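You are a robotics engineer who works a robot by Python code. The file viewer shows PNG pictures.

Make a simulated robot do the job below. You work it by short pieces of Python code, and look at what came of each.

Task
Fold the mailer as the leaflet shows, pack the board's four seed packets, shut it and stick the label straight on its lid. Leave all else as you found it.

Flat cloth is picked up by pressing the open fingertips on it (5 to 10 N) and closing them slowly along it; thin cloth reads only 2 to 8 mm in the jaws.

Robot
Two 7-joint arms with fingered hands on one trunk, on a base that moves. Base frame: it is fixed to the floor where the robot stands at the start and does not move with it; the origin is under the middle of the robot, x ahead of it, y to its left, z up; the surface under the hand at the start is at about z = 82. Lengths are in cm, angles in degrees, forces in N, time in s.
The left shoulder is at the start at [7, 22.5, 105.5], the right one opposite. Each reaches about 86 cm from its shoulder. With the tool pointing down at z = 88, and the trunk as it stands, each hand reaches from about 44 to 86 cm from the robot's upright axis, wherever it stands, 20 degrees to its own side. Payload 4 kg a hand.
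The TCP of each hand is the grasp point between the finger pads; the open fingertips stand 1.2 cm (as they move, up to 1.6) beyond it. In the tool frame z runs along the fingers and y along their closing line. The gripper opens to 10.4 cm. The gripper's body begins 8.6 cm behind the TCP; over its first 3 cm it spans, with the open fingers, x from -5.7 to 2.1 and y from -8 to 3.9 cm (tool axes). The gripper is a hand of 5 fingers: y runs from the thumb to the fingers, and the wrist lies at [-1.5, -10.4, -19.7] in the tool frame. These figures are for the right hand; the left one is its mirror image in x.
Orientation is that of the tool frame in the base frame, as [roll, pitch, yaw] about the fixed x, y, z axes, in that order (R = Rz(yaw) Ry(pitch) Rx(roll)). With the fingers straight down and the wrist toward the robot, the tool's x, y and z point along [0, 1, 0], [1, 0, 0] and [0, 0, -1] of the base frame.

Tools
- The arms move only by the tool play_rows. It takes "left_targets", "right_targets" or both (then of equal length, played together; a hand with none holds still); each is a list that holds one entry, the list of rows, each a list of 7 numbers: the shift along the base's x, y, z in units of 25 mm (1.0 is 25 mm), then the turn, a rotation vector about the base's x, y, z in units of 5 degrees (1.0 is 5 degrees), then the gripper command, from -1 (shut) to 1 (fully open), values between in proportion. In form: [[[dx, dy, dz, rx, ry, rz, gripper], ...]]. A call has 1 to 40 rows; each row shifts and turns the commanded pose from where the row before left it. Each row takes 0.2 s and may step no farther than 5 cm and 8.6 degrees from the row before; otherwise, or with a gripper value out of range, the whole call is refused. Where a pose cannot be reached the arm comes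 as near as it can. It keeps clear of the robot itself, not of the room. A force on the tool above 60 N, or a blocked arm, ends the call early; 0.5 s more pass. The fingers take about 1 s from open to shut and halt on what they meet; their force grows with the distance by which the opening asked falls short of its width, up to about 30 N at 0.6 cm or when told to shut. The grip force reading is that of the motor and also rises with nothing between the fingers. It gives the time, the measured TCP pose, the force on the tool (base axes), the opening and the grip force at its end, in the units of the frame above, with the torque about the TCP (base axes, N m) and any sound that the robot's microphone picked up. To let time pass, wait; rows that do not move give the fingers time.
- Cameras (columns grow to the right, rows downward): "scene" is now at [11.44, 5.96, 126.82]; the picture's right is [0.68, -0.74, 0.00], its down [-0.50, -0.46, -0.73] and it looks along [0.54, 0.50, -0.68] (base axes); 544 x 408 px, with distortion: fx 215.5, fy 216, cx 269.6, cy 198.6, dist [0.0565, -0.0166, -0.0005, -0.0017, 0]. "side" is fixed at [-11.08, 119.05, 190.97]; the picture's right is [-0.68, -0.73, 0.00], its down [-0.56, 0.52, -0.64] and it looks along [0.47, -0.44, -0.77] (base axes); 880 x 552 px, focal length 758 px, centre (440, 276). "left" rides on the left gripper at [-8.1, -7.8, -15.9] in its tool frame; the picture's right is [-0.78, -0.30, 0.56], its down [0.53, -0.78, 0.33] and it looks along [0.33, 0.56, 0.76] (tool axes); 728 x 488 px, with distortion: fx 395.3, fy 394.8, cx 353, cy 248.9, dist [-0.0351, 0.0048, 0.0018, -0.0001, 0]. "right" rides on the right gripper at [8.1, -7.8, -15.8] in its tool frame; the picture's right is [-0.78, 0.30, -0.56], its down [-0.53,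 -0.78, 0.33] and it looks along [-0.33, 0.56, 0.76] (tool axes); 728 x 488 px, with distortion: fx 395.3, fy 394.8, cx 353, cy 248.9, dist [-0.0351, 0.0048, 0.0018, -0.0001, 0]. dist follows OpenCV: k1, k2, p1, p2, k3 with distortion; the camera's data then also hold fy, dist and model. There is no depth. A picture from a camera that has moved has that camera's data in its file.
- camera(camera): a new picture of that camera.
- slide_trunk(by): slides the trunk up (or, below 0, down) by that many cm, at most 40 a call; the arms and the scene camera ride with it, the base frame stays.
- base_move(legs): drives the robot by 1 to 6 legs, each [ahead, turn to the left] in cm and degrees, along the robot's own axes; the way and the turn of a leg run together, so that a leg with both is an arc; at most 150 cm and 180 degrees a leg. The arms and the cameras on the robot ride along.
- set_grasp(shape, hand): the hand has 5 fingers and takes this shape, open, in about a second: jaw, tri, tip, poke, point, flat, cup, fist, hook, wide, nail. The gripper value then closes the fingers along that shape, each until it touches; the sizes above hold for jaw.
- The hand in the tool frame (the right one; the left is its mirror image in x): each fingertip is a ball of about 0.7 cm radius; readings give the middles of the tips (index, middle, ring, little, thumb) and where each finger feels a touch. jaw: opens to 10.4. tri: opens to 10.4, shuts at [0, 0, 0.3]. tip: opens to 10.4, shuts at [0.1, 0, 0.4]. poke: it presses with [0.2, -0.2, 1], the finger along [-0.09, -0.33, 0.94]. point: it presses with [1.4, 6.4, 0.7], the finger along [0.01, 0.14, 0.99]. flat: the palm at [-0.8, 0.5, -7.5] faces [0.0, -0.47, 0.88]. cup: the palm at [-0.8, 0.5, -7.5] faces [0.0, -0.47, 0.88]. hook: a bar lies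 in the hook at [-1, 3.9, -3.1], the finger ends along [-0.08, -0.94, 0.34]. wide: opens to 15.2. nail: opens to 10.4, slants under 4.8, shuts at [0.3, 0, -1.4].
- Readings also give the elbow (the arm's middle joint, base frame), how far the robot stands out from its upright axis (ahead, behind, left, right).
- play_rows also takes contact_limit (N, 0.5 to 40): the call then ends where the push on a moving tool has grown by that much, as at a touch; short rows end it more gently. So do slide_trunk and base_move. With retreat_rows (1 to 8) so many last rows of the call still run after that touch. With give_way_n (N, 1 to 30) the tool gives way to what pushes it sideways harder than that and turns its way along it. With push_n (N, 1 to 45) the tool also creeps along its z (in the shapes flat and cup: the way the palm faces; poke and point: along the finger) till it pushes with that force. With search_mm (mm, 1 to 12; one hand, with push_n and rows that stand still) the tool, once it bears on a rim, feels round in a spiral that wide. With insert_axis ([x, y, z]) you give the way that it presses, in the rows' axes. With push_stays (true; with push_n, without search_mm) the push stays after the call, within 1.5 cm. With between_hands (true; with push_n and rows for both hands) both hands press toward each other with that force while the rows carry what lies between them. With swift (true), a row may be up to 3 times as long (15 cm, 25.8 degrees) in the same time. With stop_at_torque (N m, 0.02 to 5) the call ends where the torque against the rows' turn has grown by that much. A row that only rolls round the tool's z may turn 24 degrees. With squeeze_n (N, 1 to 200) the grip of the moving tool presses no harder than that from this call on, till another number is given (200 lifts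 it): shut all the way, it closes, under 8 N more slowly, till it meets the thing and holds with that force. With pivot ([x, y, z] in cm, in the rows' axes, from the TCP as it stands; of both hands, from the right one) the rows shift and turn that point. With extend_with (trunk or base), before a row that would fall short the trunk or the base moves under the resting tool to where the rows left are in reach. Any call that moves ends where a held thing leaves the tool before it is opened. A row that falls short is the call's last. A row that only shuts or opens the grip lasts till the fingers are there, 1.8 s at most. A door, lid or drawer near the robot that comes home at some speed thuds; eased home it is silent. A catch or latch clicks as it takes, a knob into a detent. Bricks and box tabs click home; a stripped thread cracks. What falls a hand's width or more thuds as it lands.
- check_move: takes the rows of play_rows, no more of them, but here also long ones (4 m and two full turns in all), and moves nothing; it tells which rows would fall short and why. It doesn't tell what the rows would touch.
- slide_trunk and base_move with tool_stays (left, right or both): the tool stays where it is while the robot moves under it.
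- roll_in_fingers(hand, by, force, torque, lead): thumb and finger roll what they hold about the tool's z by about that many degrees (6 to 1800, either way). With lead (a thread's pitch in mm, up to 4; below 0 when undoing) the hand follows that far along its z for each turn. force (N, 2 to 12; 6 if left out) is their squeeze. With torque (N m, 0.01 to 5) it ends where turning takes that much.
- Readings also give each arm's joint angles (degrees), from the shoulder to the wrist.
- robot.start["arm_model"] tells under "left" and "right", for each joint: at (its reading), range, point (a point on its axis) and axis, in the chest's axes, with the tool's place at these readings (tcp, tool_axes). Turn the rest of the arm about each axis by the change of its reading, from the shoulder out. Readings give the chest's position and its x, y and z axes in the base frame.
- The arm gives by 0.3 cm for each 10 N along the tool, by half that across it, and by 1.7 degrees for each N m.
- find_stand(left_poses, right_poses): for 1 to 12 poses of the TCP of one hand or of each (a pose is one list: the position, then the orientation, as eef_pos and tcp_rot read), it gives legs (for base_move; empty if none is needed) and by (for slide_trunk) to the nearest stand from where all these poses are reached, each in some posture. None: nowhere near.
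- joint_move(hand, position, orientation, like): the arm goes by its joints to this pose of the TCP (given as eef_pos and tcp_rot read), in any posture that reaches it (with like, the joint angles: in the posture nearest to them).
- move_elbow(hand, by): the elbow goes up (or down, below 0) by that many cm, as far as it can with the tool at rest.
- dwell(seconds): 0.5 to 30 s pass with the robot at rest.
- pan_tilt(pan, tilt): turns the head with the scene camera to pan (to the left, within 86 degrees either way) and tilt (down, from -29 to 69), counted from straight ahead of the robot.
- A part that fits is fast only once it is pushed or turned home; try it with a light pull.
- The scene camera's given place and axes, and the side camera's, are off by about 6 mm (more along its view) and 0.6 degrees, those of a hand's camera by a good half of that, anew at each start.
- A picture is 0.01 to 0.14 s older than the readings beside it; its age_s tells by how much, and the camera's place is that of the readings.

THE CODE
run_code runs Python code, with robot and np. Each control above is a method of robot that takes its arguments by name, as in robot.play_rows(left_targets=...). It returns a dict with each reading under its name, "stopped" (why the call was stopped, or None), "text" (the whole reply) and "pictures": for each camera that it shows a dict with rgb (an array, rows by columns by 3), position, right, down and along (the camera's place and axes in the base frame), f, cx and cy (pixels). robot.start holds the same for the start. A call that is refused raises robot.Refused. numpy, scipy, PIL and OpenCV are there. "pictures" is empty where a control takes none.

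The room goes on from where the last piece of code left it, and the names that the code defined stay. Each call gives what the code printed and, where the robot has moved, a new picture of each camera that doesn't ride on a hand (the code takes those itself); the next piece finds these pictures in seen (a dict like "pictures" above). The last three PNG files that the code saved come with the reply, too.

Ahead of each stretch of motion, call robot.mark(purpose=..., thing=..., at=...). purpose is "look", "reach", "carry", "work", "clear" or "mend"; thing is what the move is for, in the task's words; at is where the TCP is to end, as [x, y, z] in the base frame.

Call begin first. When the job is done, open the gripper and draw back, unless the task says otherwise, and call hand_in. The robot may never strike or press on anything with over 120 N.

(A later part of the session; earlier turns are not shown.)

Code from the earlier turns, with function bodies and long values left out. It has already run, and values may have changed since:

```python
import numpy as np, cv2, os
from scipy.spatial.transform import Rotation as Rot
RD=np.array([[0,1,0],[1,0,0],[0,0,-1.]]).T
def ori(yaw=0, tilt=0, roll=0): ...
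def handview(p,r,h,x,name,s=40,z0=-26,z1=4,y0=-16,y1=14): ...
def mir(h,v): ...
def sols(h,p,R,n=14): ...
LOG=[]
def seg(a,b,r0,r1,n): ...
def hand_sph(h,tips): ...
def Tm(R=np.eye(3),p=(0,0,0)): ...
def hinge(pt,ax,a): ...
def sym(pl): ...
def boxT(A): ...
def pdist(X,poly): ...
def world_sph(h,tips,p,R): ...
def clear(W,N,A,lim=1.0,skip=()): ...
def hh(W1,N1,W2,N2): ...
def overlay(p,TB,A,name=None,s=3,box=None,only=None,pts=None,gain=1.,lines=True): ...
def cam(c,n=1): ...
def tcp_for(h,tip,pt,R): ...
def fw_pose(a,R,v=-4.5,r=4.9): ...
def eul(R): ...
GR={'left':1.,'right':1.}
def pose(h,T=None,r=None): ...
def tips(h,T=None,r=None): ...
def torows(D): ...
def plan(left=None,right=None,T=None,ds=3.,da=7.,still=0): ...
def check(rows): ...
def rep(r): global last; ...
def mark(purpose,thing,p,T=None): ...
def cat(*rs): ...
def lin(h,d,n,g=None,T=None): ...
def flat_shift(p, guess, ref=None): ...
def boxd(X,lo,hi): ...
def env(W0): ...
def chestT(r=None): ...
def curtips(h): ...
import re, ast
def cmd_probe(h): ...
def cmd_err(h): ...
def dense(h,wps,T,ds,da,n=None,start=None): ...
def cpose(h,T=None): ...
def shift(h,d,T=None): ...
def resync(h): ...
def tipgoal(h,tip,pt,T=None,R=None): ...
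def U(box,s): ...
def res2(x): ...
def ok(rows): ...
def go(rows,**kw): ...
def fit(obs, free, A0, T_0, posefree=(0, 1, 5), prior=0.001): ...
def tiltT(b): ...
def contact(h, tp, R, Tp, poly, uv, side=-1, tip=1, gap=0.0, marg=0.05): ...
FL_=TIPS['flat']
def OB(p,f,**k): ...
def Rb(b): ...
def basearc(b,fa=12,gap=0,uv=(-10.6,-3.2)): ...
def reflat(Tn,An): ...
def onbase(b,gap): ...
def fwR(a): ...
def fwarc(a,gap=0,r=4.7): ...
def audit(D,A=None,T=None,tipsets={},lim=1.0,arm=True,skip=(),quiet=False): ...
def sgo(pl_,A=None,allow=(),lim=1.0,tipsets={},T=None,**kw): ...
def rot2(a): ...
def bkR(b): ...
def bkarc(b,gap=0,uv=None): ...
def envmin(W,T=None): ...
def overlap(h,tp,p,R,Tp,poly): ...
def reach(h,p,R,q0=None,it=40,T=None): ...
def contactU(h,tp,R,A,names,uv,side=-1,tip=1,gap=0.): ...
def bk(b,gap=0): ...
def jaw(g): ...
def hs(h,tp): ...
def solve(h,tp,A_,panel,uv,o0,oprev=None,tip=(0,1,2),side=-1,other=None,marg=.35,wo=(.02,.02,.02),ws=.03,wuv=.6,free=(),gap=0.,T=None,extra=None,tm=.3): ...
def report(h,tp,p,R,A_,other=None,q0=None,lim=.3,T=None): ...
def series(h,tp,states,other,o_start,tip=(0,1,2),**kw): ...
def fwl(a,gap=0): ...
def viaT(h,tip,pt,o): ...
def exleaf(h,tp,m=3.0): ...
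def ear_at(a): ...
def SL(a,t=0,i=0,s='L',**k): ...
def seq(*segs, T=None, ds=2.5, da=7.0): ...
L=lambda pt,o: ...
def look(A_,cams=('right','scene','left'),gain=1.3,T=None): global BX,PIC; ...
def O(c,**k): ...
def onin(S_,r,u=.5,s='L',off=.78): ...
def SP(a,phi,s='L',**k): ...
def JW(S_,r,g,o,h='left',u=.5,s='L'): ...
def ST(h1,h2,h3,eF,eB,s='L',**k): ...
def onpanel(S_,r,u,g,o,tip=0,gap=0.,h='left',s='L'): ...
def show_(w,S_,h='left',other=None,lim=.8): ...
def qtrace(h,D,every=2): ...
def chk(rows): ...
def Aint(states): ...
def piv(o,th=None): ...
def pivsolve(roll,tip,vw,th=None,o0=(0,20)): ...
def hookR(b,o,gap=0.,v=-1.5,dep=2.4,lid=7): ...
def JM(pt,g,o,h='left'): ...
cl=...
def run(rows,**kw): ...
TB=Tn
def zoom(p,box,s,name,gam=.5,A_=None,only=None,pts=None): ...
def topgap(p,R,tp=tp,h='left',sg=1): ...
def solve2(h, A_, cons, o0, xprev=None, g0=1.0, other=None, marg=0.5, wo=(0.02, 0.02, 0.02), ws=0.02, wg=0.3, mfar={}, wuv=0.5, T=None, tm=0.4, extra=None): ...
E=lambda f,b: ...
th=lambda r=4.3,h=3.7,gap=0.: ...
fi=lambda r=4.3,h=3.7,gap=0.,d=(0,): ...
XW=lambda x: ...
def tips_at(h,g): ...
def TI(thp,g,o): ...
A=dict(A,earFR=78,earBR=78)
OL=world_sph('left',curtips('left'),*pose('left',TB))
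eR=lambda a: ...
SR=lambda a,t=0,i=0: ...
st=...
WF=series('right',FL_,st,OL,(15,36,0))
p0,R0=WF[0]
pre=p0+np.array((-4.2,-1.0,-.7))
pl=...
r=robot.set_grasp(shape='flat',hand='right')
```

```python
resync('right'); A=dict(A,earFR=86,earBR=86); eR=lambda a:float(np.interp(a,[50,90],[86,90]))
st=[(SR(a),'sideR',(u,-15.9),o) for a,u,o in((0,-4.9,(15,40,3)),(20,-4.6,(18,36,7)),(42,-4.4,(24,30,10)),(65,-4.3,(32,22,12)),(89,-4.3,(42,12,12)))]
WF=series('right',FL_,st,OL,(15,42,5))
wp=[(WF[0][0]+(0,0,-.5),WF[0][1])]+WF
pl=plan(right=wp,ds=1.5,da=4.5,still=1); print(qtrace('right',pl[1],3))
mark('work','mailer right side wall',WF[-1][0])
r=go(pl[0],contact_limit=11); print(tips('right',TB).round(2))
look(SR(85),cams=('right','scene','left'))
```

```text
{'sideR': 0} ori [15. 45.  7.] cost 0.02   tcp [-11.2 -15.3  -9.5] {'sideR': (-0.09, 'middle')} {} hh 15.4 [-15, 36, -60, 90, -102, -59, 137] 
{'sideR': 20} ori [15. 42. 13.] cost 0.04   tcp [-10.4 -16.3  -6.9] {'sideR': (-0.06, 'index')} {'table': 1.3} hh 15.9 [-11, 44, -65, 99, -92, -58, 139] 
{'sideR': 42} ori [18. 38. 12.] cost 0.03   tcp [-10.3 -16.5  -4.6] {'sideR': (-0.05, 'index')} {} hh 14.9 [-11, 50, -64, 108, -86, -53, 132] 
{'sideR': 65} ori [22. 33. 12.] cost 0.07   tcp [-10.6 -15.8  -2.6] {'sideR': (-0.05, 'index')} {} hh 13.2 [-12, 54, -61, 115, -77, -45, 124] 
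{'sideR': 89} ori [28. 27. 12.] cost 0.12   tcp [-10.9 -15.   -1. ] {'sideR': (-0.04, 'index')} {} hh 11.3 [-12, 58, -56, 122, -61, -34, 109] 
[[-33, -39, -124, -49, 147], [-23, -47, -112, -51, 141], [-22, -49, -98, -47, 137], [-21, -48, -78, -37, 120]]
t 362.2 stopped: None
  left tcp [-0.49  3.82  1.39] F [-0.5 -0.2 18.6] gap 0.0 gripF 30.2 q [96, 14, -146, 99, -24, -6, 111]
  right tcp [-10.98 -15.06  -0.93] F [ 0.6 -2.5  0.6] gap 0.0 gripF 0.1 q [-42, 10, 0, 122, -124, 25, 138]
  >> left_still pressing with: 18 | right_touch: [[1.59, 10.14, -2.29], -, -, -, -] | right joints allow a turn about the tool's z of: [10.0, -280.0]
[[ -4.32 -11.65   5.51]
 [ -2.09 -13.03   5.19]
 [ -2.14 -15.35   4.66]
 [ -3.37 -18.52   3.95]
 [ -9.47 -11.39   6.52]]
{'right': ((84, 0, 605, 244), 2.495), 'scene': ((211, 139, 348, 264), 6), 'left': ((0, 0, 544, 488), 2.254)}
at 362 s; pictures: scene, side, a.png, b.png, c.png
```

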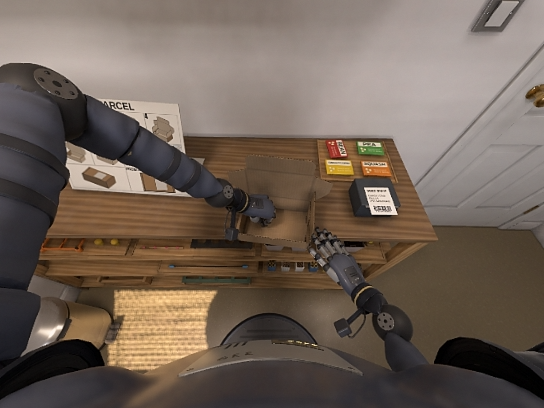

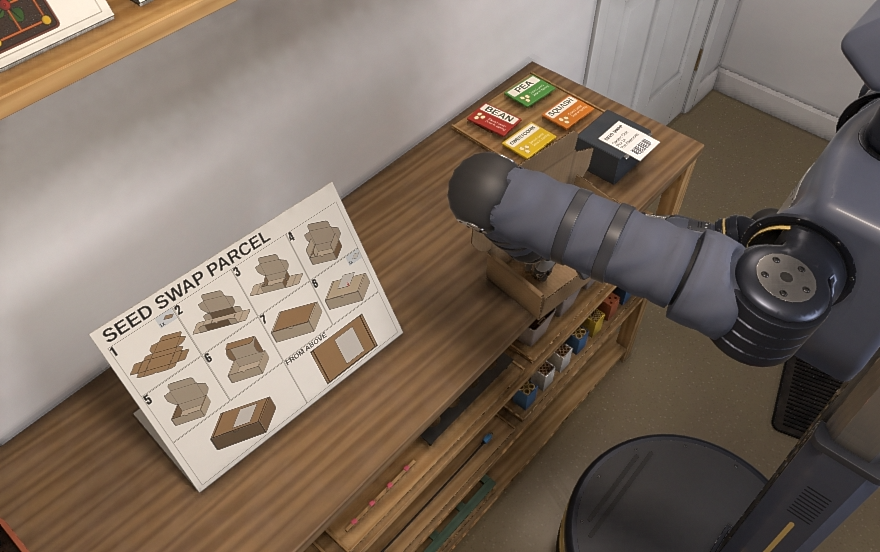

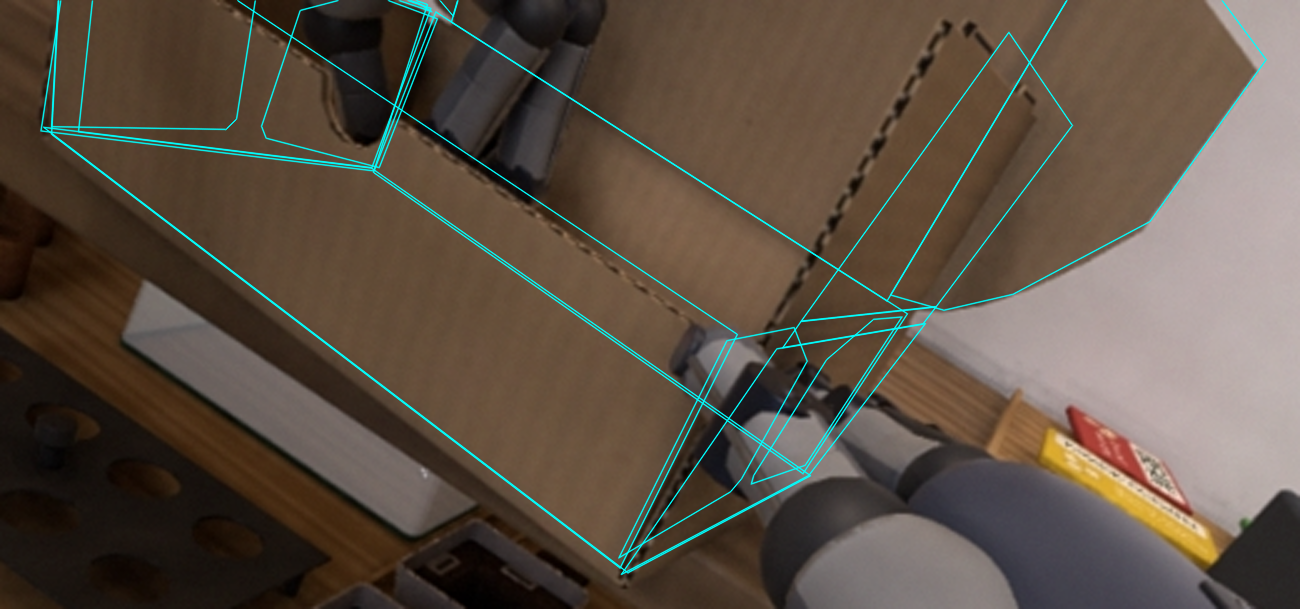

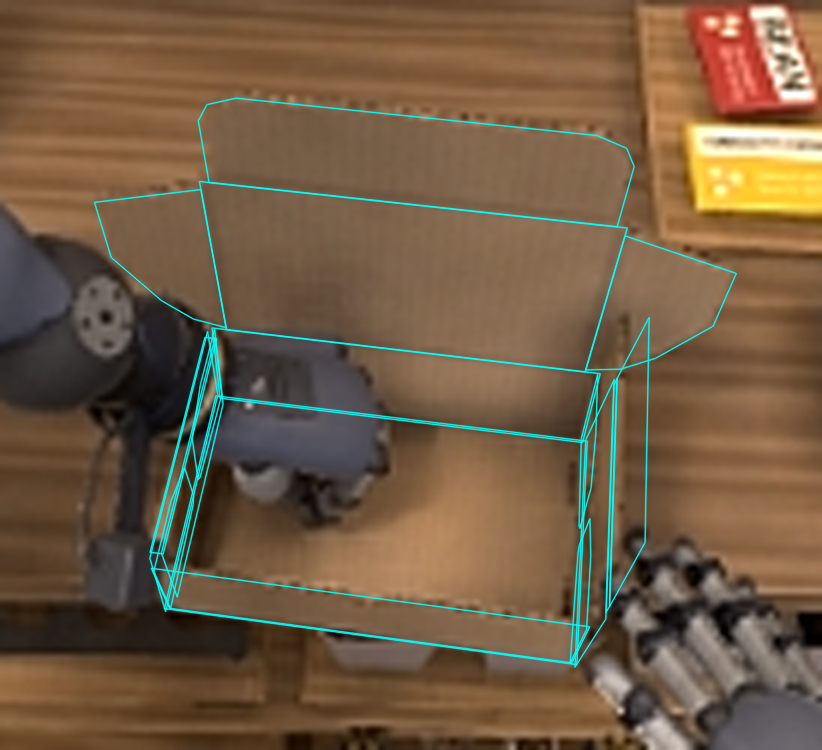

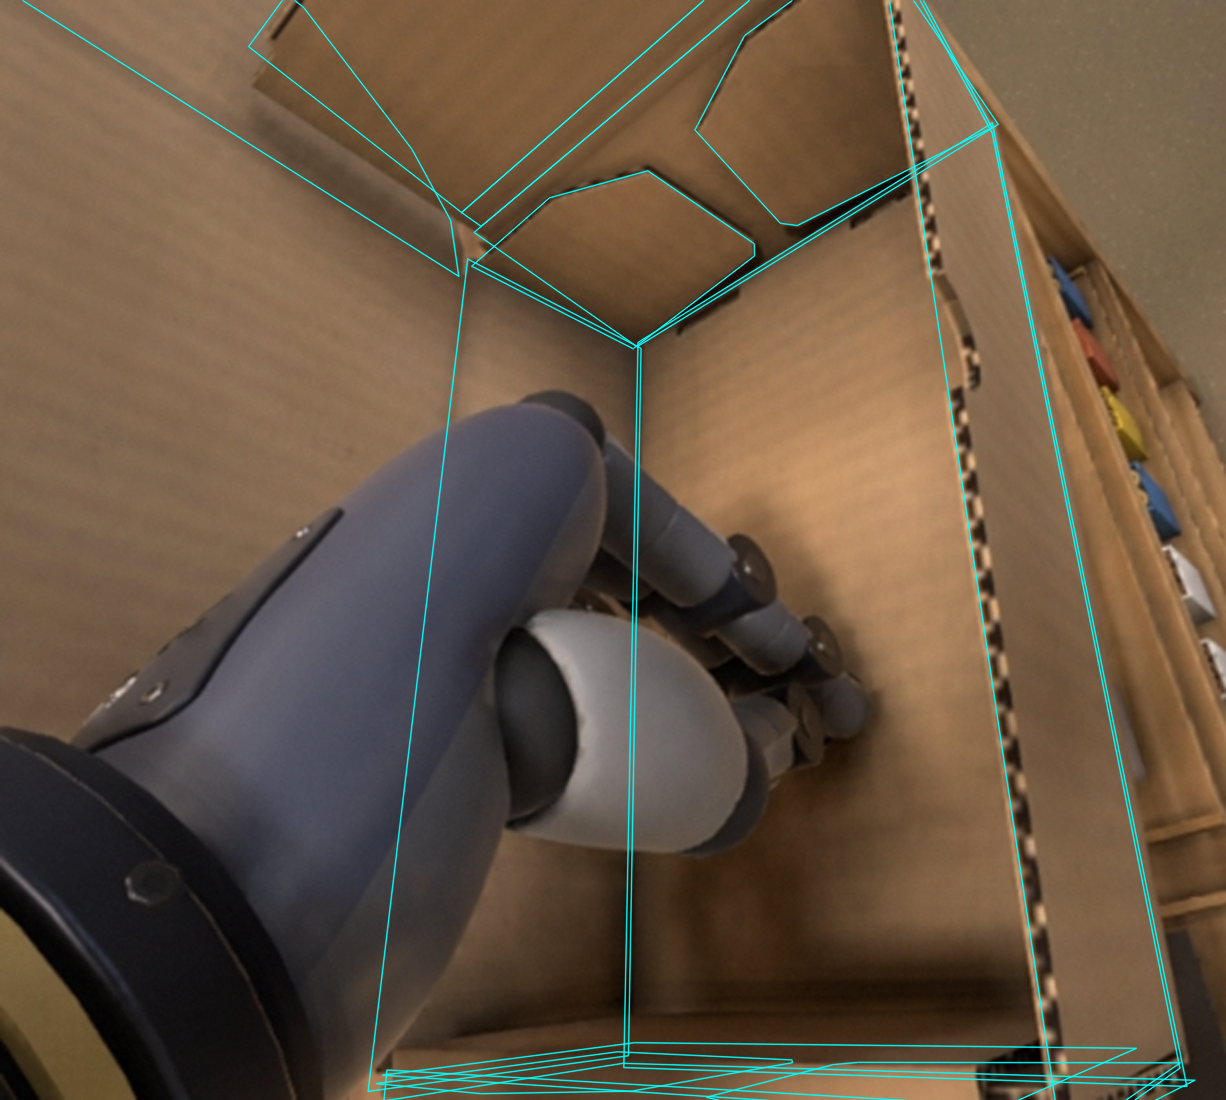

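```python
def getv(t,k):
    m=re.search(r'^'+re.escape(k)+r': (.*)$',t,re.M); return m.group(1) if m else None
def oang(R):
    M=R@RD.T; y,r_,t=Rot.from_matrix(M).as_euler('ZXY',degrees=True); return np.array([y,-t,r_]).round()
for t in LOG[-52:-9]:
    tt=float(getv(t,'t')); p=np.array(eval(getv(t,'left_eef_pos'))); R=Rot.from_euler('xyz',eval(getv(t,'left_tcp_rot')),degrees=True).as_matrix()
    M=np.linalg.inv(TB)@Tm(R,p); tp=np.array(eval(getv(t,'left_fingertips')))@M[:3,:3].T+M[:3,3]
    print(tt,getv(t,'left_shape'),M[:3,3].round(1),oang(M[:3,:3]),'gap',getv(t,'left_finger_gap'),'mid',tp[1].round(1),'th',tp[4].round(1),'F',(TB[:3,:3].T@np.array(eval(getv(t,'left_ft_force')))).round(1),(getv(t,'left_touch') or '')[:60])
```

```text
90.9 flat [-12.1   0.2  -2.8] [-6.  7.  0.] gap 0.0 mid [-1.6  0.1  0.7] th [-7.4 -4.3  2.6] F [0.5 0.9 5.6] [-, [1.05, 10.63, -1.59], -, -, -]
92.2 flat [-11.9   0.2  -3.2] [-6.  9. -0.] gap 0.0 mid [-1.5  0.1  0.5] th [-7.4 -4.3  2.3] F [-1.4  2.7 12.9] [[-1.05, 9.64, -1.88], [1.07, 10.77, -1.8], [3.35, 9.73, -1.
96.3 flat [-11.8   0.1  -3.1] [-6.  9. -0.] gap 0.0 mid [-1.5  0.1  0.6] th [-7.3 -4.4  2.5] F [-0.9  2.  13.7] [-, [1.1, 10.52, -1.52], -, -, -]
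100.0 flat [-11.8   0.1  -3. ] [-6.  9. -0.] gap 0.0 mid [-1.6  0.   0.6] th [-7.3 -4.4  2.5] F [-0.3  1.6 12.5] [-, [0.93, 10.62, -1.63], -, -, -]
103.8 flat [-11.8   0.1  -3. ] [-6.  9. -0.] gap 0.0 mid [-1.6 -0.1  0.6] th [-7.3 -4.4  2.5] F [-0.6  1.9 14.4] [-, [1.07, 10.59, -1.51], -, -, -]
105.6 flat [-12.    0.2   6.3] [-7.  6.  0.] gap 0.0 mid [-1.5  0.2  9.4] th [-7.2 -4.4 11.5] F [ 0.4 -0.4 -0.3] 
106.5 flat [-12.    0.2   6.3] [-7.  6.  0.] gap 0.0 mid [-1.6  0.2  9.4] th [-7.2 -4.3 11.6] F [ 0.3 -0.1  1.1] 
110.3 flat [-20.4   1.6  -7.6] [-14.  28.   0.] gap 0.0 mid [-11.9   0.6  -0.9] th [-18.6  -3.   -0.8] F [ 0.9 -0.2  0.1] 
114.6 flat [-20.4   1.6  -7.6] [-14.  28.   0.] gap 0.0 mid [-12.    0.6  -0.9] th [-18.6  -3.   -0.8] F [0.2 0.3 0. ] 
115.1 flat [-20.5   1.6  -7.6] [-14.  28.   0.] gap 0.0 mid [-12.1   0.6  -0.8] th [-18.7  -3.1  -0.8] F [-0.9  0.3 -1. ] 
118.1 flat [-18.4   2.   -1.2] [-15.  21.  -0.] gap 0.0 mid [-9.2  0.6  4.7] th [-15.8  -2.8   5.2] F [-4.8 -0.1 -1.5] [-, [1.38, 11.61, -2.15], -, -, -]
120.3 flat [-15.8   2.8   2.2] [-15.  -0.   0.] gap 0.0 mid [-5.3  1.1  4. ] th [-11.2  -2.6   6.9] F [-4.3 -1.5 -0.8] [-, [1.46, 11.39, -1.88], -, -, -]
122.9 flat [-22.6  13.1   3.5] [ -6. -23.   8.] gap 0.0 mid [-12.1  13.4   1.1] th [-15.9   8.2   4.9] F [ 0.3  0.5 -0.2] 
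127.6 flat [-14.3  17.6   5.4] [-22. -22.   4.] gap 0.0 mid [-4.3 14.7  3. ] th [-9.3 11.   7.2] F [-1.5 -0.   0.6] [[-1.66, 10.26, -3.37], -, -, -, -]
129.4 flat [-12.5  15.    5.2] [-42. -20.   2.] gap 9.62 mid [-4.1  8.9  3.3] th [-10.1   7.2   7.6] F [-0.3  1.3 -0.3] [[-1.69, 9.46, -2.12], -, -, -, -]
132.8 flat [ 8.2 27.   4.4] [-92. -26. -15.] gap 9.62 mid [ 8.1 16.9  1.1] th [ 4.5 19.9  7. ] F [ 2.2 11.4  3.5] [[-1.18, 9.23, -1.53], -, -, -, -]
133.8 flat [ 7.8 28.6  4.6] [-91. -28. -15.] gap 9.62 mid [ 7.8 18.7  0.9] th [ 4.2 21.4  7. ] F [-1.   3.8  0.1] [[-1.2, 10.49, -3.76], -, -, -, -]
135.2 flat [ 9.2 28.5  6.1] [-86. -35. -17.] gap 9.62 mid [ 9.4 18.9  1.4] th [ 6.  20.8  7.8] F [0.7 0.5 0.4] 
142.6 flat [ 0.5 24.1  4.5] [-89. -18.  14.] gap 0.0 mid [ 2.  13.7  3.1] th [-4.  17.1  6.1] F [-0.6  0.6  0.6] [[-1.14, 10.51, -2.39], -, -, -, -]
145.6 flat [ 0.4 19.   4.1] [-92. -15.   3.] gap 0.0 mid [1.1 8.6 2.8] th [-4.  12.4  6.9] F [-0.4  1.   0.7] [-, -, [3.74, 10.89, -2.86], -, -]
150.3 flat [-17.9  15.7  -8.7] [-6. 33. -4.] gap 0.0 mid [-9.9 16.3 -1.9] th [-16.   11.9  -1.3] F [-0.5  0.2  0.6] 
158.6 flat [-9.5 24.   1.6] [-42.  25.   1.] gap 0.0 mid [-2.3 18.9  8. ] th [-9.9 18.7  8.2] F [-0.7  1.9 -0.9] [[-1.63, 10.58, -2.77], -, -, -, -]
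162.8 flat [-3.3 20.4  7.2] [-78.  14.   0.] gap 9.57 mid [-0.4 11.1 11.6] th [-6.4 15.2 13.1] F [-0.   0.8  0.7] [-, [0.54, 11.4, -1.8], -, -, -]
163.7 jaw [-3.3 20.4  7.2] [-78.  14.   0.] gap 9.77 mid [-1.  14.7  8.3] th [-5.1 25.2  5.5] F [ 1.1  0.2 -0.7] [-, [0.98, 7.49, -1.2], -, -, -]
178.7 jaw [-1.4  8.5  7.9] [-88.  25.   1.] gap 5.25 mid [-0.1  5.4  9.1] th [-1.4 11.4  6.2] F [1.  1.2 2.4] [-, [0.8, 3.18, 1.09], -, -, -]
182.5 jaw [-7.   9.1  6.9] [-1. 22.  3.] gap 9.44 mid [-1.4 10.   8.8] th [-12.4   9.3   4.5] F [1.4 1.5 2.7] [[-0.86, 4.91, 0.91], -, -, -, -]
195.1 jaw [-7.3 10.   7.6] [ 8. 35.  5.] gap 7.42 mid [-4.1 11.4  9.7] th [-11.5   9.7   4.5] F [1.1 0.4 0.5] [[-1.08, 4.69, 0.46], -, -, -, [-0.37, -5.99, 0.19]]
197.8 jaw [-8.4  9.6  7.2] [10. 31.  5.] gap 9.51 mid [-3.5 11.4 10. ] th [-13.4   8.9   4. ] F [0.3 0.7 1.2] [[-1.06, 5.28, 0.65], -, -, -, -]
208.3 jaw [-3.6  9.9  7.7] [ 9. 30.  5.] gap 9.04 mid [ 1.4 11.6 10.3] th [-8.5  9.4  4.7] F [-3.3  2.5  0.8] [[-1.08, 4.98, 0.58], -, -, -, [0.08, -5.14, 0.38]]
217.3 jaw [-3.2  9.5  7.1] [ 1. 21.  1.] gap 8.89 mid [ 2.4 10.7  8.8] th [-8.4  9.5  5. ] F [0.  1.6 2.5] [[-0.78, 4.94, 0.89], -, -, -, [-0.08, -4.95, 0.32]]
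234.5 jaw [-3.2  9.4  6.8] [ -6.  19. -19.] gap 9.11 mid [ 2.6 10.3  7.8] th [-8.6  9.3  4.9] F [-1.   2.7  5.9] [[-0.63, 4.85, 0.88], -, -, -, [0.0, -5.0, 0.19]]
245.8 jaw [-3.   9.4  6.5] [ -7.  19. -19.] gap 8.96 mid [ 2.8 10.3  7.7] th [-8.3  9.4  4.7] F [-0.8  0.9  7.1] [[-0.61, 4.98, 0.93], -, -, -, [0.06, -4.96, 0.15]]
257.8 jaw [-2.8  9.5  6.2] [ -7.  19. -19.] gap 8.99 mid [ 3.1 10.4  7.5] th [-8.3  9.4  4.3] F [-1.  -0.   5.8] [[-0.54, 4.72, 0.99], [1.5, 6.2, 1.15], -, -, [0.0, -4.99, 0
267.6 jaw [-2.6  8.9  6. ] [-3. 14. -3.] gap 9.02 mid [3.4 9.7 7.1] th [-8.   9.   4.5] F [-4.2  1.9  7.5] [[-0.53, 4.79, 1.12], [1.48, 6.35, 1.1], -, -, [-0.13, -4.93
280.9 jaw [-2.6  8.9  6.1] [-3. 14. -3.] gap 9.17 mid [3.2 9.7 7.1] th [-8.   9.   4.7] F [-1.5  0.9  5.8] [-, [1.55, 6.16, 1.13], -, -, [-0.04, -4.95, 0.23]]
282.5 jaw [-2.4  8.9  6. ] [-3. 14. -3.] gap 9.1 mid [3.6 9.7 7. ] th [-7.8  9.   4.6] F [0.4 0.2 6.5] [-, [1.5, 6.23, 1.1], -, -, [-0.03, -4.87, 0.16]]
299.4 jaw [-1.2  9.7  5.5] [-90.  10.   0.] gap 8.43 mid [-0.2  4.9  6. ] th [-1.3 13.7  4.3] F [ 2.1 -1.7  2.1] [[-0.54, 4.22, 0.92], -, -, -, -]
303.6 jaw [-1.1  9.7  4. ] [-90. -12.   1.] gap 2.17 mid [0.  8.3 3.5] th [-1.1 11.4  4.2] F [-0.4 10.  10.1] [[-0.61, 0.92, 0.46], [1.35, 1.18, 0.77], -, -, [0.0, -1.29,
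305.3 jaw [-1.  10.5  4. ] [-90.  -8.   0.] gap 1.42 mid [0.  9.6 3.7] th [-1.1 11.5  4.1] F [-0.3  6.1 11.5] [[-0.62, 0.6, 0.31], [1.04, 0.54, 0.2], [2.82, 0.46, -0.09],
306.8 jaw [-0.9 10.6  2.9] [-90.  -3.   1.] gap 1.38 mid [0.  9.6 2.7] th [-1.  11.5  2.9] F [-1.1  4.  24.3] [[-0.69, 0.43, 0.14], [1.02, 0.42, 0.19], [2.83, 0.47, -0.08
309.3 jaw [-1.  10.1  1.8] [-90.  -3.   0.] gap 1.59 mid [0.1 8.6 1.3] th [-0.9 11.7  1.6] F [ 0.2 -0.4  0.4] 
311.4 jaw [-0.8 10.9  7.9] [-90.   0.   2.] gap 0.0 mid [ 0.1 10.5  7.6] th [-0.7 10.9  7.8] F [ 0.3 -0.1 -0.1] 
311.4 jaw [-0.8 10.9  7.9] [-90.   0.   2.] gap 0.0 mid [ 0.1 10.5  7.6] th [-0.7 10.9  7.8] F [ 0.3 -0.1 -0.1]
at 362 s; pictures: none, as the robot has not moved
```

```python
A=dict(A,earFR=90,earBR=90)
SRp=lambda a,phi:dict(A,sideR=a,topR=phi*.55 if phi<150 else phi/2,innerR=phi*.45 if phi<150 else phi/2)
st=[(SRp(87,0),'innerR',(-3.2,-18.8),(42,22,9)),(SRp(87,0),'innerR',(-1.8,-20.8),(60,18,5)),(SRp(90,8),'innerR',(-.3,-22.3),(78,14,0))]
WG=series('right',FL_,st,OL,(35,25,12),wo=(.1,.1,.1),ws=.01)
for p,R in WG: print((FL_@R.T+p).round(1).tolist())
pl=plan(right=WG,ds=2,da=6); print(qtrace('right',pl[1],2)); print(robot.check_move(**pl[0])['text'][:600])
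more=[((-1.2,-8.5,7.9),ori(86,25,0)),((-1.2,-8.0,5.0),ori(88,2,0)),((-1.1,-9.7,3.6),ori(90,-12,0)),((-1,-10.4,2),ori(90,-5,0))]
pl2=plan(right=WG+more,ds=3,da=7); print(qtrace('right',pl2[1],2)); print(robot.check_move(**pl2[0])['text'][:900])
```

```text
{'innerR': 0} ori [42. 22.  9.] cost 0.00   tcp [ -9.  -17.4   2.4] {'innerR': (-0.05, 'index')} {} hh 11.1 [-33, 11, 10, 126, -120, 52, 134] 
{'innerR': 0} ori [60. 18.  5.] cost 0.02   tcp [ -6.6 -19.5   5. ] {'innerR': (-0.05, 'middle')} {} hh 11.1 [-23, 31, 6, 122, -108, 59, 133] 
{'innerR': 4} ori [78. 14.  0.] cost 0.02   tcp [ -3.3 -20.2   7.1] {'innerR': (-0.05, 'middle')} {} hh 10.2 [-5, 53, -12, 115, -91, 56, 125] 
[[-3.3, -11.9, 7.9], [-1.0, -12.7, 7.9], [-0.1, -15.0, 7.7], [-0.7, -18.4, 7.3], [-8.3, -12.8, 9.5]]
[[-3.1, -12.1, 9.8], [-0.6, -12.1, 9.9], [0.9, -14.0, 9.9], [1.4, -17.4, 9.9], [-7.6, -14.3, 11.6]]
[[-2.5, -11.7, 11.3], [-0.2, -10.9, 11.5], [1.8, -12.2, 11.7], [3.4, -15.2, 12.1], [-6.2, -15.0, 13.1]]
[[-42, 1, -122, 26, 135], [-37, 6, -121, 42, 136], [-31, 8, -116, 52, 136], [-25, 7, -110, 59, 133], [-17, 4, -104, 64, 129], [-7, -2, -98, 68, 124]]
every row is in reach
right fingertips at the last pose, as now bent (base frame): [[39.5, 28.4, 93.8], [42.0, 29.1, 93.7], [43.8, 27.6, 93.9], [45.5, 24.5, 94.2], [35.8, 25.0, 95.2]]
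[[-42, 1, -122, 26, 135], [-36, 7, -121, 44, 137], [-28, 8, -113, 55, 135], [-19, 5, -105, 62, 131], [-8, -2, -98, 68, 125], [-1, -11, -96, 66, 123], [6, -19, -94, 63, 121], [14, -28, -104, 65, 131], [22, -38, -115, 72, 141], [29, -46, -122, 80, 146]]
every row is in reach
right fingertips at the last pose, as now bent (base frame): [[40.2, 39.1, 85.6], [42.5, 40.2, 85.2], [44.6, 39.2, 85.7], [46.8, 36.9, 86.8], [37.3, 35.6, 88.4]]
at 362 s; pictures: scene, side
```

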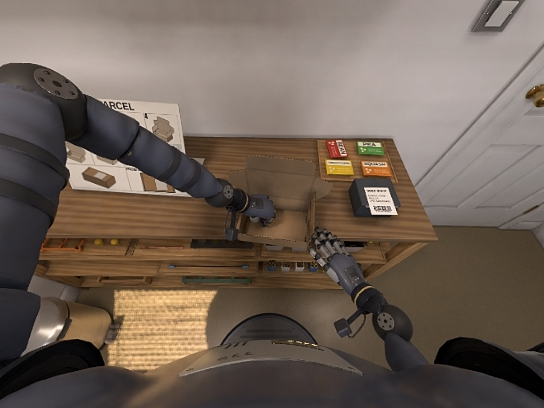

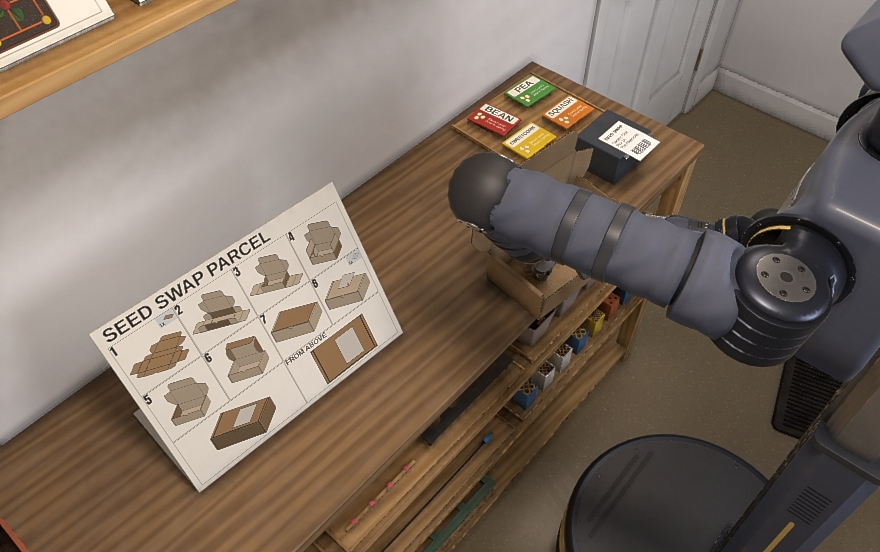

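```python
mark('work','mailer right inner wall',WG[-1][0])
r=sgo(plan(right=WG,ds=2,da=6),SRp(88,0),tipsets={'right':FL_},contact_limit=10)
r=robot.set_grasp(shape='jaw',hand='right'); rep(r); GR['right']=1; print(tips('right',TB).round(2), cmd_err('right'))
look(SRp(70,0),cams=('right','scene','left'))
```

```text
rows 10 {'right earFR': (0.33, 'index', 0), 'right sideR': (-0.13, 'index', 0), 'right topR': (-0.03, 'index', 1), 'right innerR': (-0.68, 'middle', 9)}
t 367.8 stopped: None
  left tcp [-0.49  3.82  1.39] F [-1.2 -1.4 18.5] gap 0.0 gripF 30.4 q [96, 14, -146, 99, -24, -6, 111]
  right tcp [ -3.36 -20.29   7.2 ] F [-0.5 -0.8 -0.1] gap 9.58 gripF 0.0 q [-7, 44, -4, 115, -96, 66, 125]
  >> left_still pressing with: 18 | right_touch: [-, [-0.62, 11.82, -2.74], -, -, -] | right joints allow a turn about the tool's z of: [70.0, -250.0]
t 368.7 stopped: None
  left tcp [-0.49  3.82  1.39] F [-1.  -0.7 19.3] gap 0.0 gripF 30.3 q [96, 14, -146, 99, -24, -6, 111]
  right tcp [ -3.39 -20.27   7.18] F [ 0.2 -0.4 -0.3] gap 9.9 gripF 0.1 q [-7, 44, -4, 115, -97, 66, 125]
  >> left_still pressing with: 18 | right_touch: [-, [-0.86, 7.45, -1.28], -, -, -]
[[ -2.79 -14.57   8.26]
 [ -1.09 -14.59   8.28]
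 [  0.63 -14.73   8.82]
 [  2.1  -15.9   10.73]
 [ -5.41 -24.88   5.5 ]] [-0.08 -0.48 -0.12]
{'right': ((234, 0, 700, 306), 2.79), 'scene': ((211, 139, 348, 264), 6), 'left': ((0, 0, 544, 488), 2.254)}
at 369 s; pictures: scene, side, a.png, b.png, c.png
```

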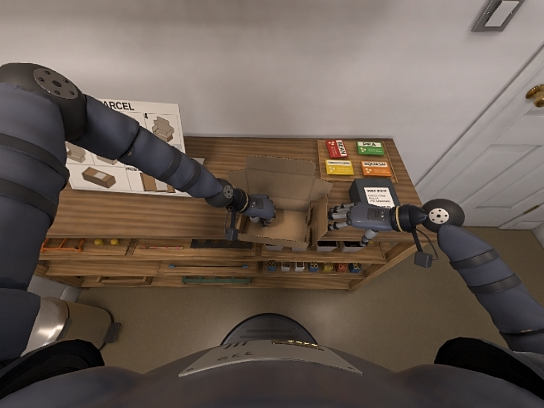

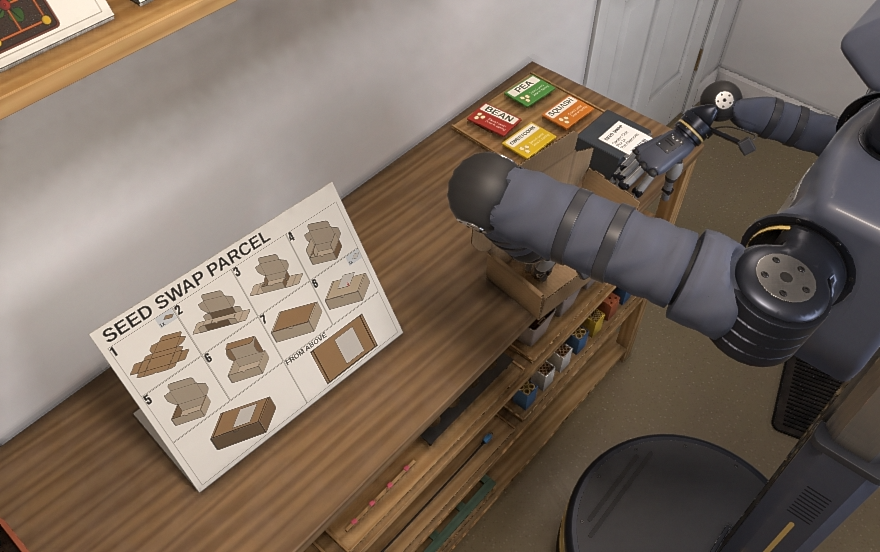

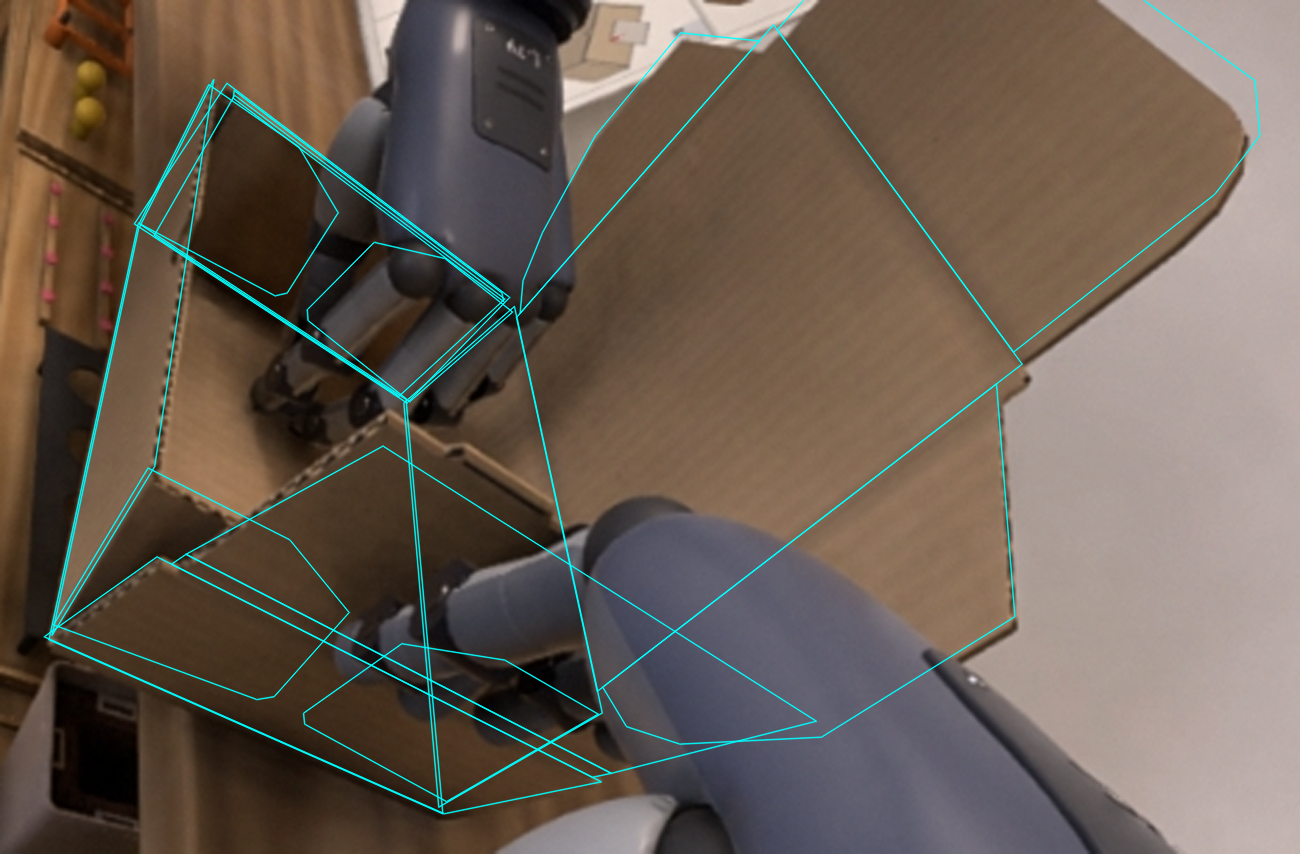

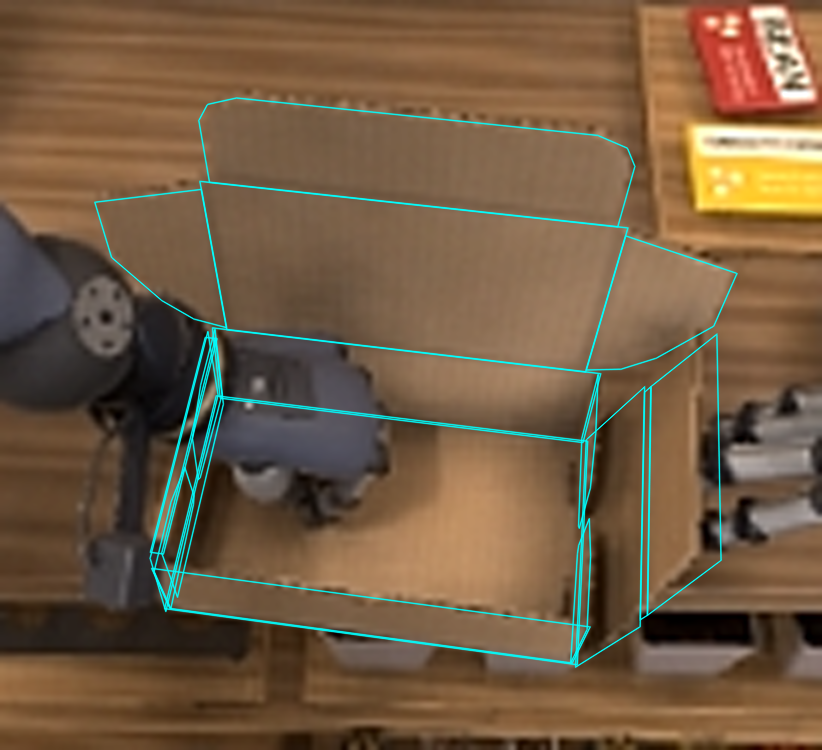

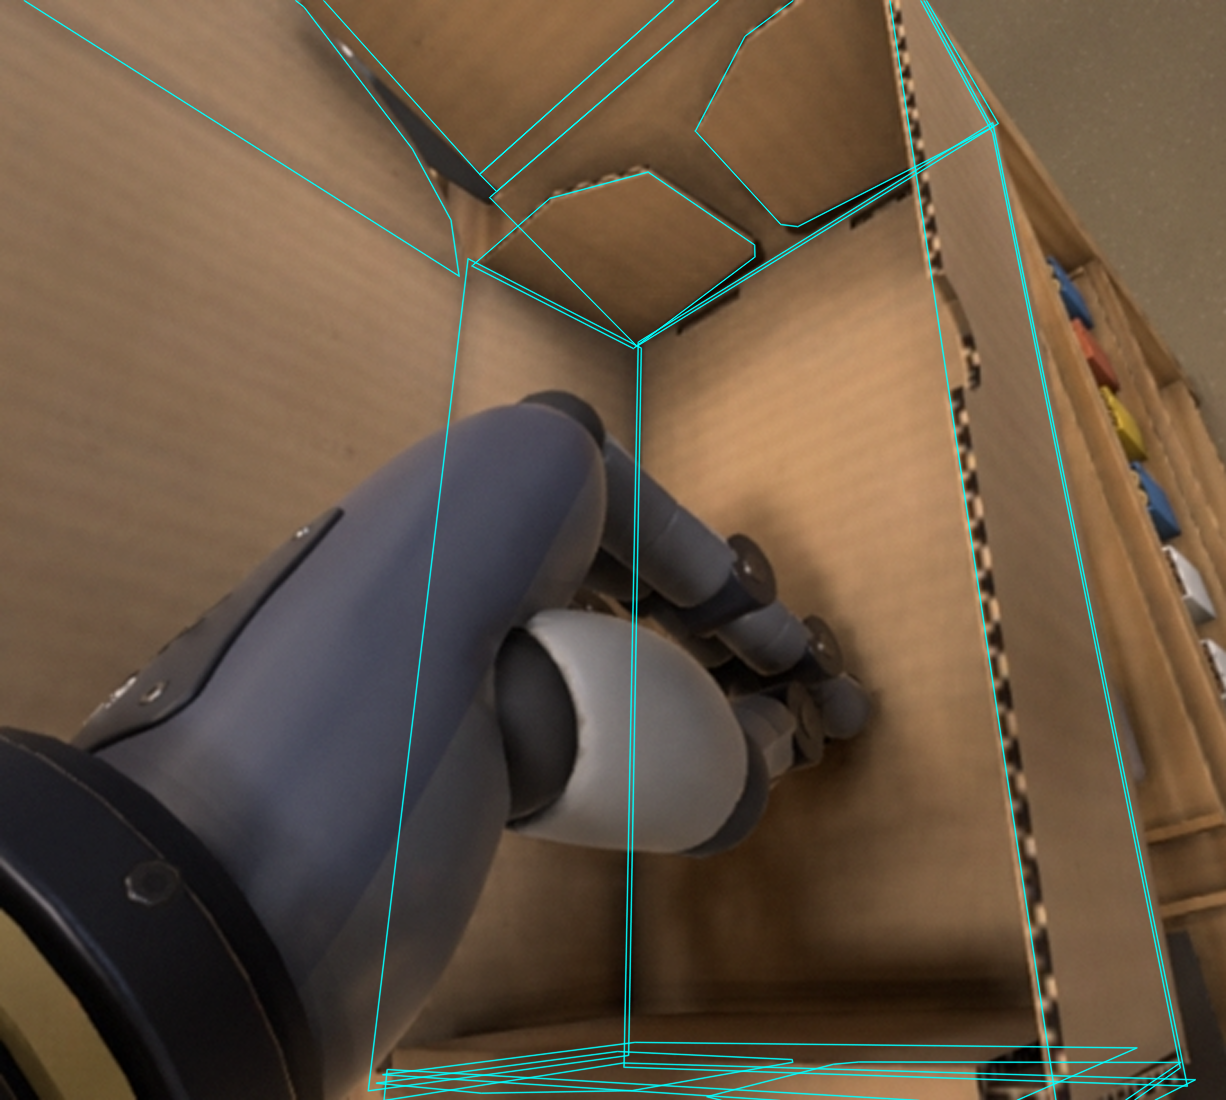

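```python
print(cmd_err('right'))
sts=[(SRp(89,0),3.5,1,(82,22,0)),(SRp(90,22),4.0,.85,(85,29,0)),(SRp(90,46),4.3,.65,(87,30,0)),(SRp(90,70),4.4,.45,(88,27,0)),(SRp(90,95),4.4,.3,(89,20,0))]
wr_=[onpanel(S_,r_,-1.3,g_,o_,tip=0,h='right',s='R') for S_,r_,g_,o_ in sts]
for w,s_ in zip(wr_,sts): show_(w,s_[0],'right',OL,.8)
print([ (np.round(w[0],1).tolist(),oang(w[1]).tolist(),w[2]) for w in cl])
```

```text
[-0.08 -0.48 -0.12]
ix [ -1.3 -11.7  10.5] mid [  0.4 -11.8  10.4] th [ -2.2 -22.6   6.1]   tcp [ -1.5 -17.2   8.6] {'innerR': (-0.08, 'index')} {} hh 10.8 [3, 53, -20, 110, -79, 53, 116] 
ix [-1.3 -9.8 10.9] mid [ 0.4 -9.8 10.9] th [ -1.5 -19.5   5.7]   tcp [ -1.1 -14.7   8.6] {'innerR': (-0.08, 'index')} {} hh 9.0 [5, 49, -22, 105, -72, 54, 107] 
ix [-1.3 -7.9 10.4] mid [ 0.4 -7.9 10.4] th [ -1.2 -16.6   5.5]   tcp [ -0.9 -12.4   8.2] {'innerR': (-0.08, 'middle')} {} hh 7.1 [9, 47, -26, 104, -73, 55, 107] 
ix [-1.3 -6.5  9. ] mid [ 0.4 -6.5  9. ] th [ -1.  -14.5   5.1]   tcp [ -0.8 -10.6   7.3] {'innerR': (-0.08, 'middle')} {} hh 5.4 [12, 45, -30, 103, -79, 54, 111] 
ix [-1.3 -5.8  7.1] mid [ 0.4 -5.8  7. ] th [ -0.8 -13.6   4.4]   tcp [-0.8 -9.7  6. ] {'innerR': (-0.08, 'middle')} {} hh 4.2 [16, 43, -34, 104, -88, 56, 119] 
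[([-0.9, 8.8, 5.2], [-90.0, 2.0, 0.0], -0.2), ([-0.9, 9.1, 4.4], [-90.0, -9.0, 0.0], -0.38), ([-0.9, 9.7, 3.5], [-90.0, -12.0, 0.0], -0.62), ([-0.9, 10.3, 3.0], [-90.0, -8.0, 0.0], -0.86)]
at 369 s; pictures: scene, side
```

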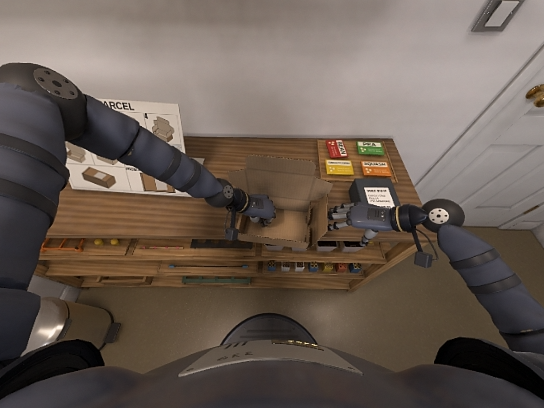

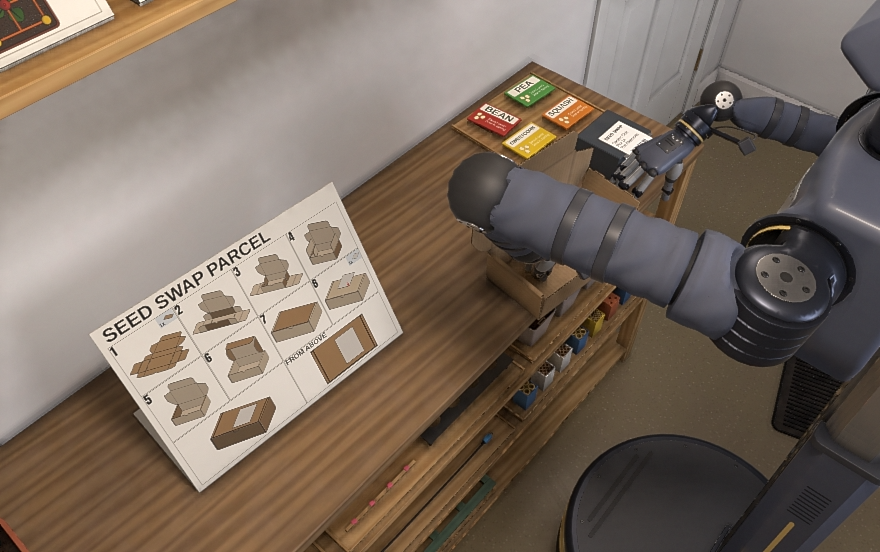

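```python
pl=plan(right=wr_,ds=1.2,da=4,still=2)
mark('work','mailer right inner wall',wr_[-1][0])
r=go(pl[0],contact_limit=12); print(tips('right',TB).round(2))
look(SRp(90,95),cams=('right','scene','left'))
```

```text
t 374.6 stopped: None
  left tcp [-0.48  3.83  1.39] F [-0.9 -1.6 18.6] gap 0.0 gripF 29.7 q [96, 14, -146, 99, -24, -6, 111]
  right tcp [-0.89 -9.83  6.  ] F [ 0.7 -1.1  2.1] gap 6.97 gripF 0.1 q [10, 33, -20, 104, -98, 69, 119]
  >> left_mean force: [-0.54, -1.14, 17.9] | left_still pressing with: 18 | right_mean force: [-0.3, -0.42, 1.94] | right_touch: [-, [-1.1, 4.04, 1.14], -, -, -] | right joints allow a turn about the tool's z of: [70.0, -260.0]
[[ -1.42  -5.81   6.97]
 [  0.21  -5.85   6.99]
 [  1.87  -5.92   7.38]
 [  3.33  -6.22   8.66]
 [ -0.99 -13.71   4.32]]
{'right': ((165, 5, 728, 464), 2.309), 'scene': ((211, 139, 348, 264), 6), 'left': ((0, 0, 544, 488), 2.254)}
at 375 s; pictures: scene, side, a.png, b.png, c.png
```

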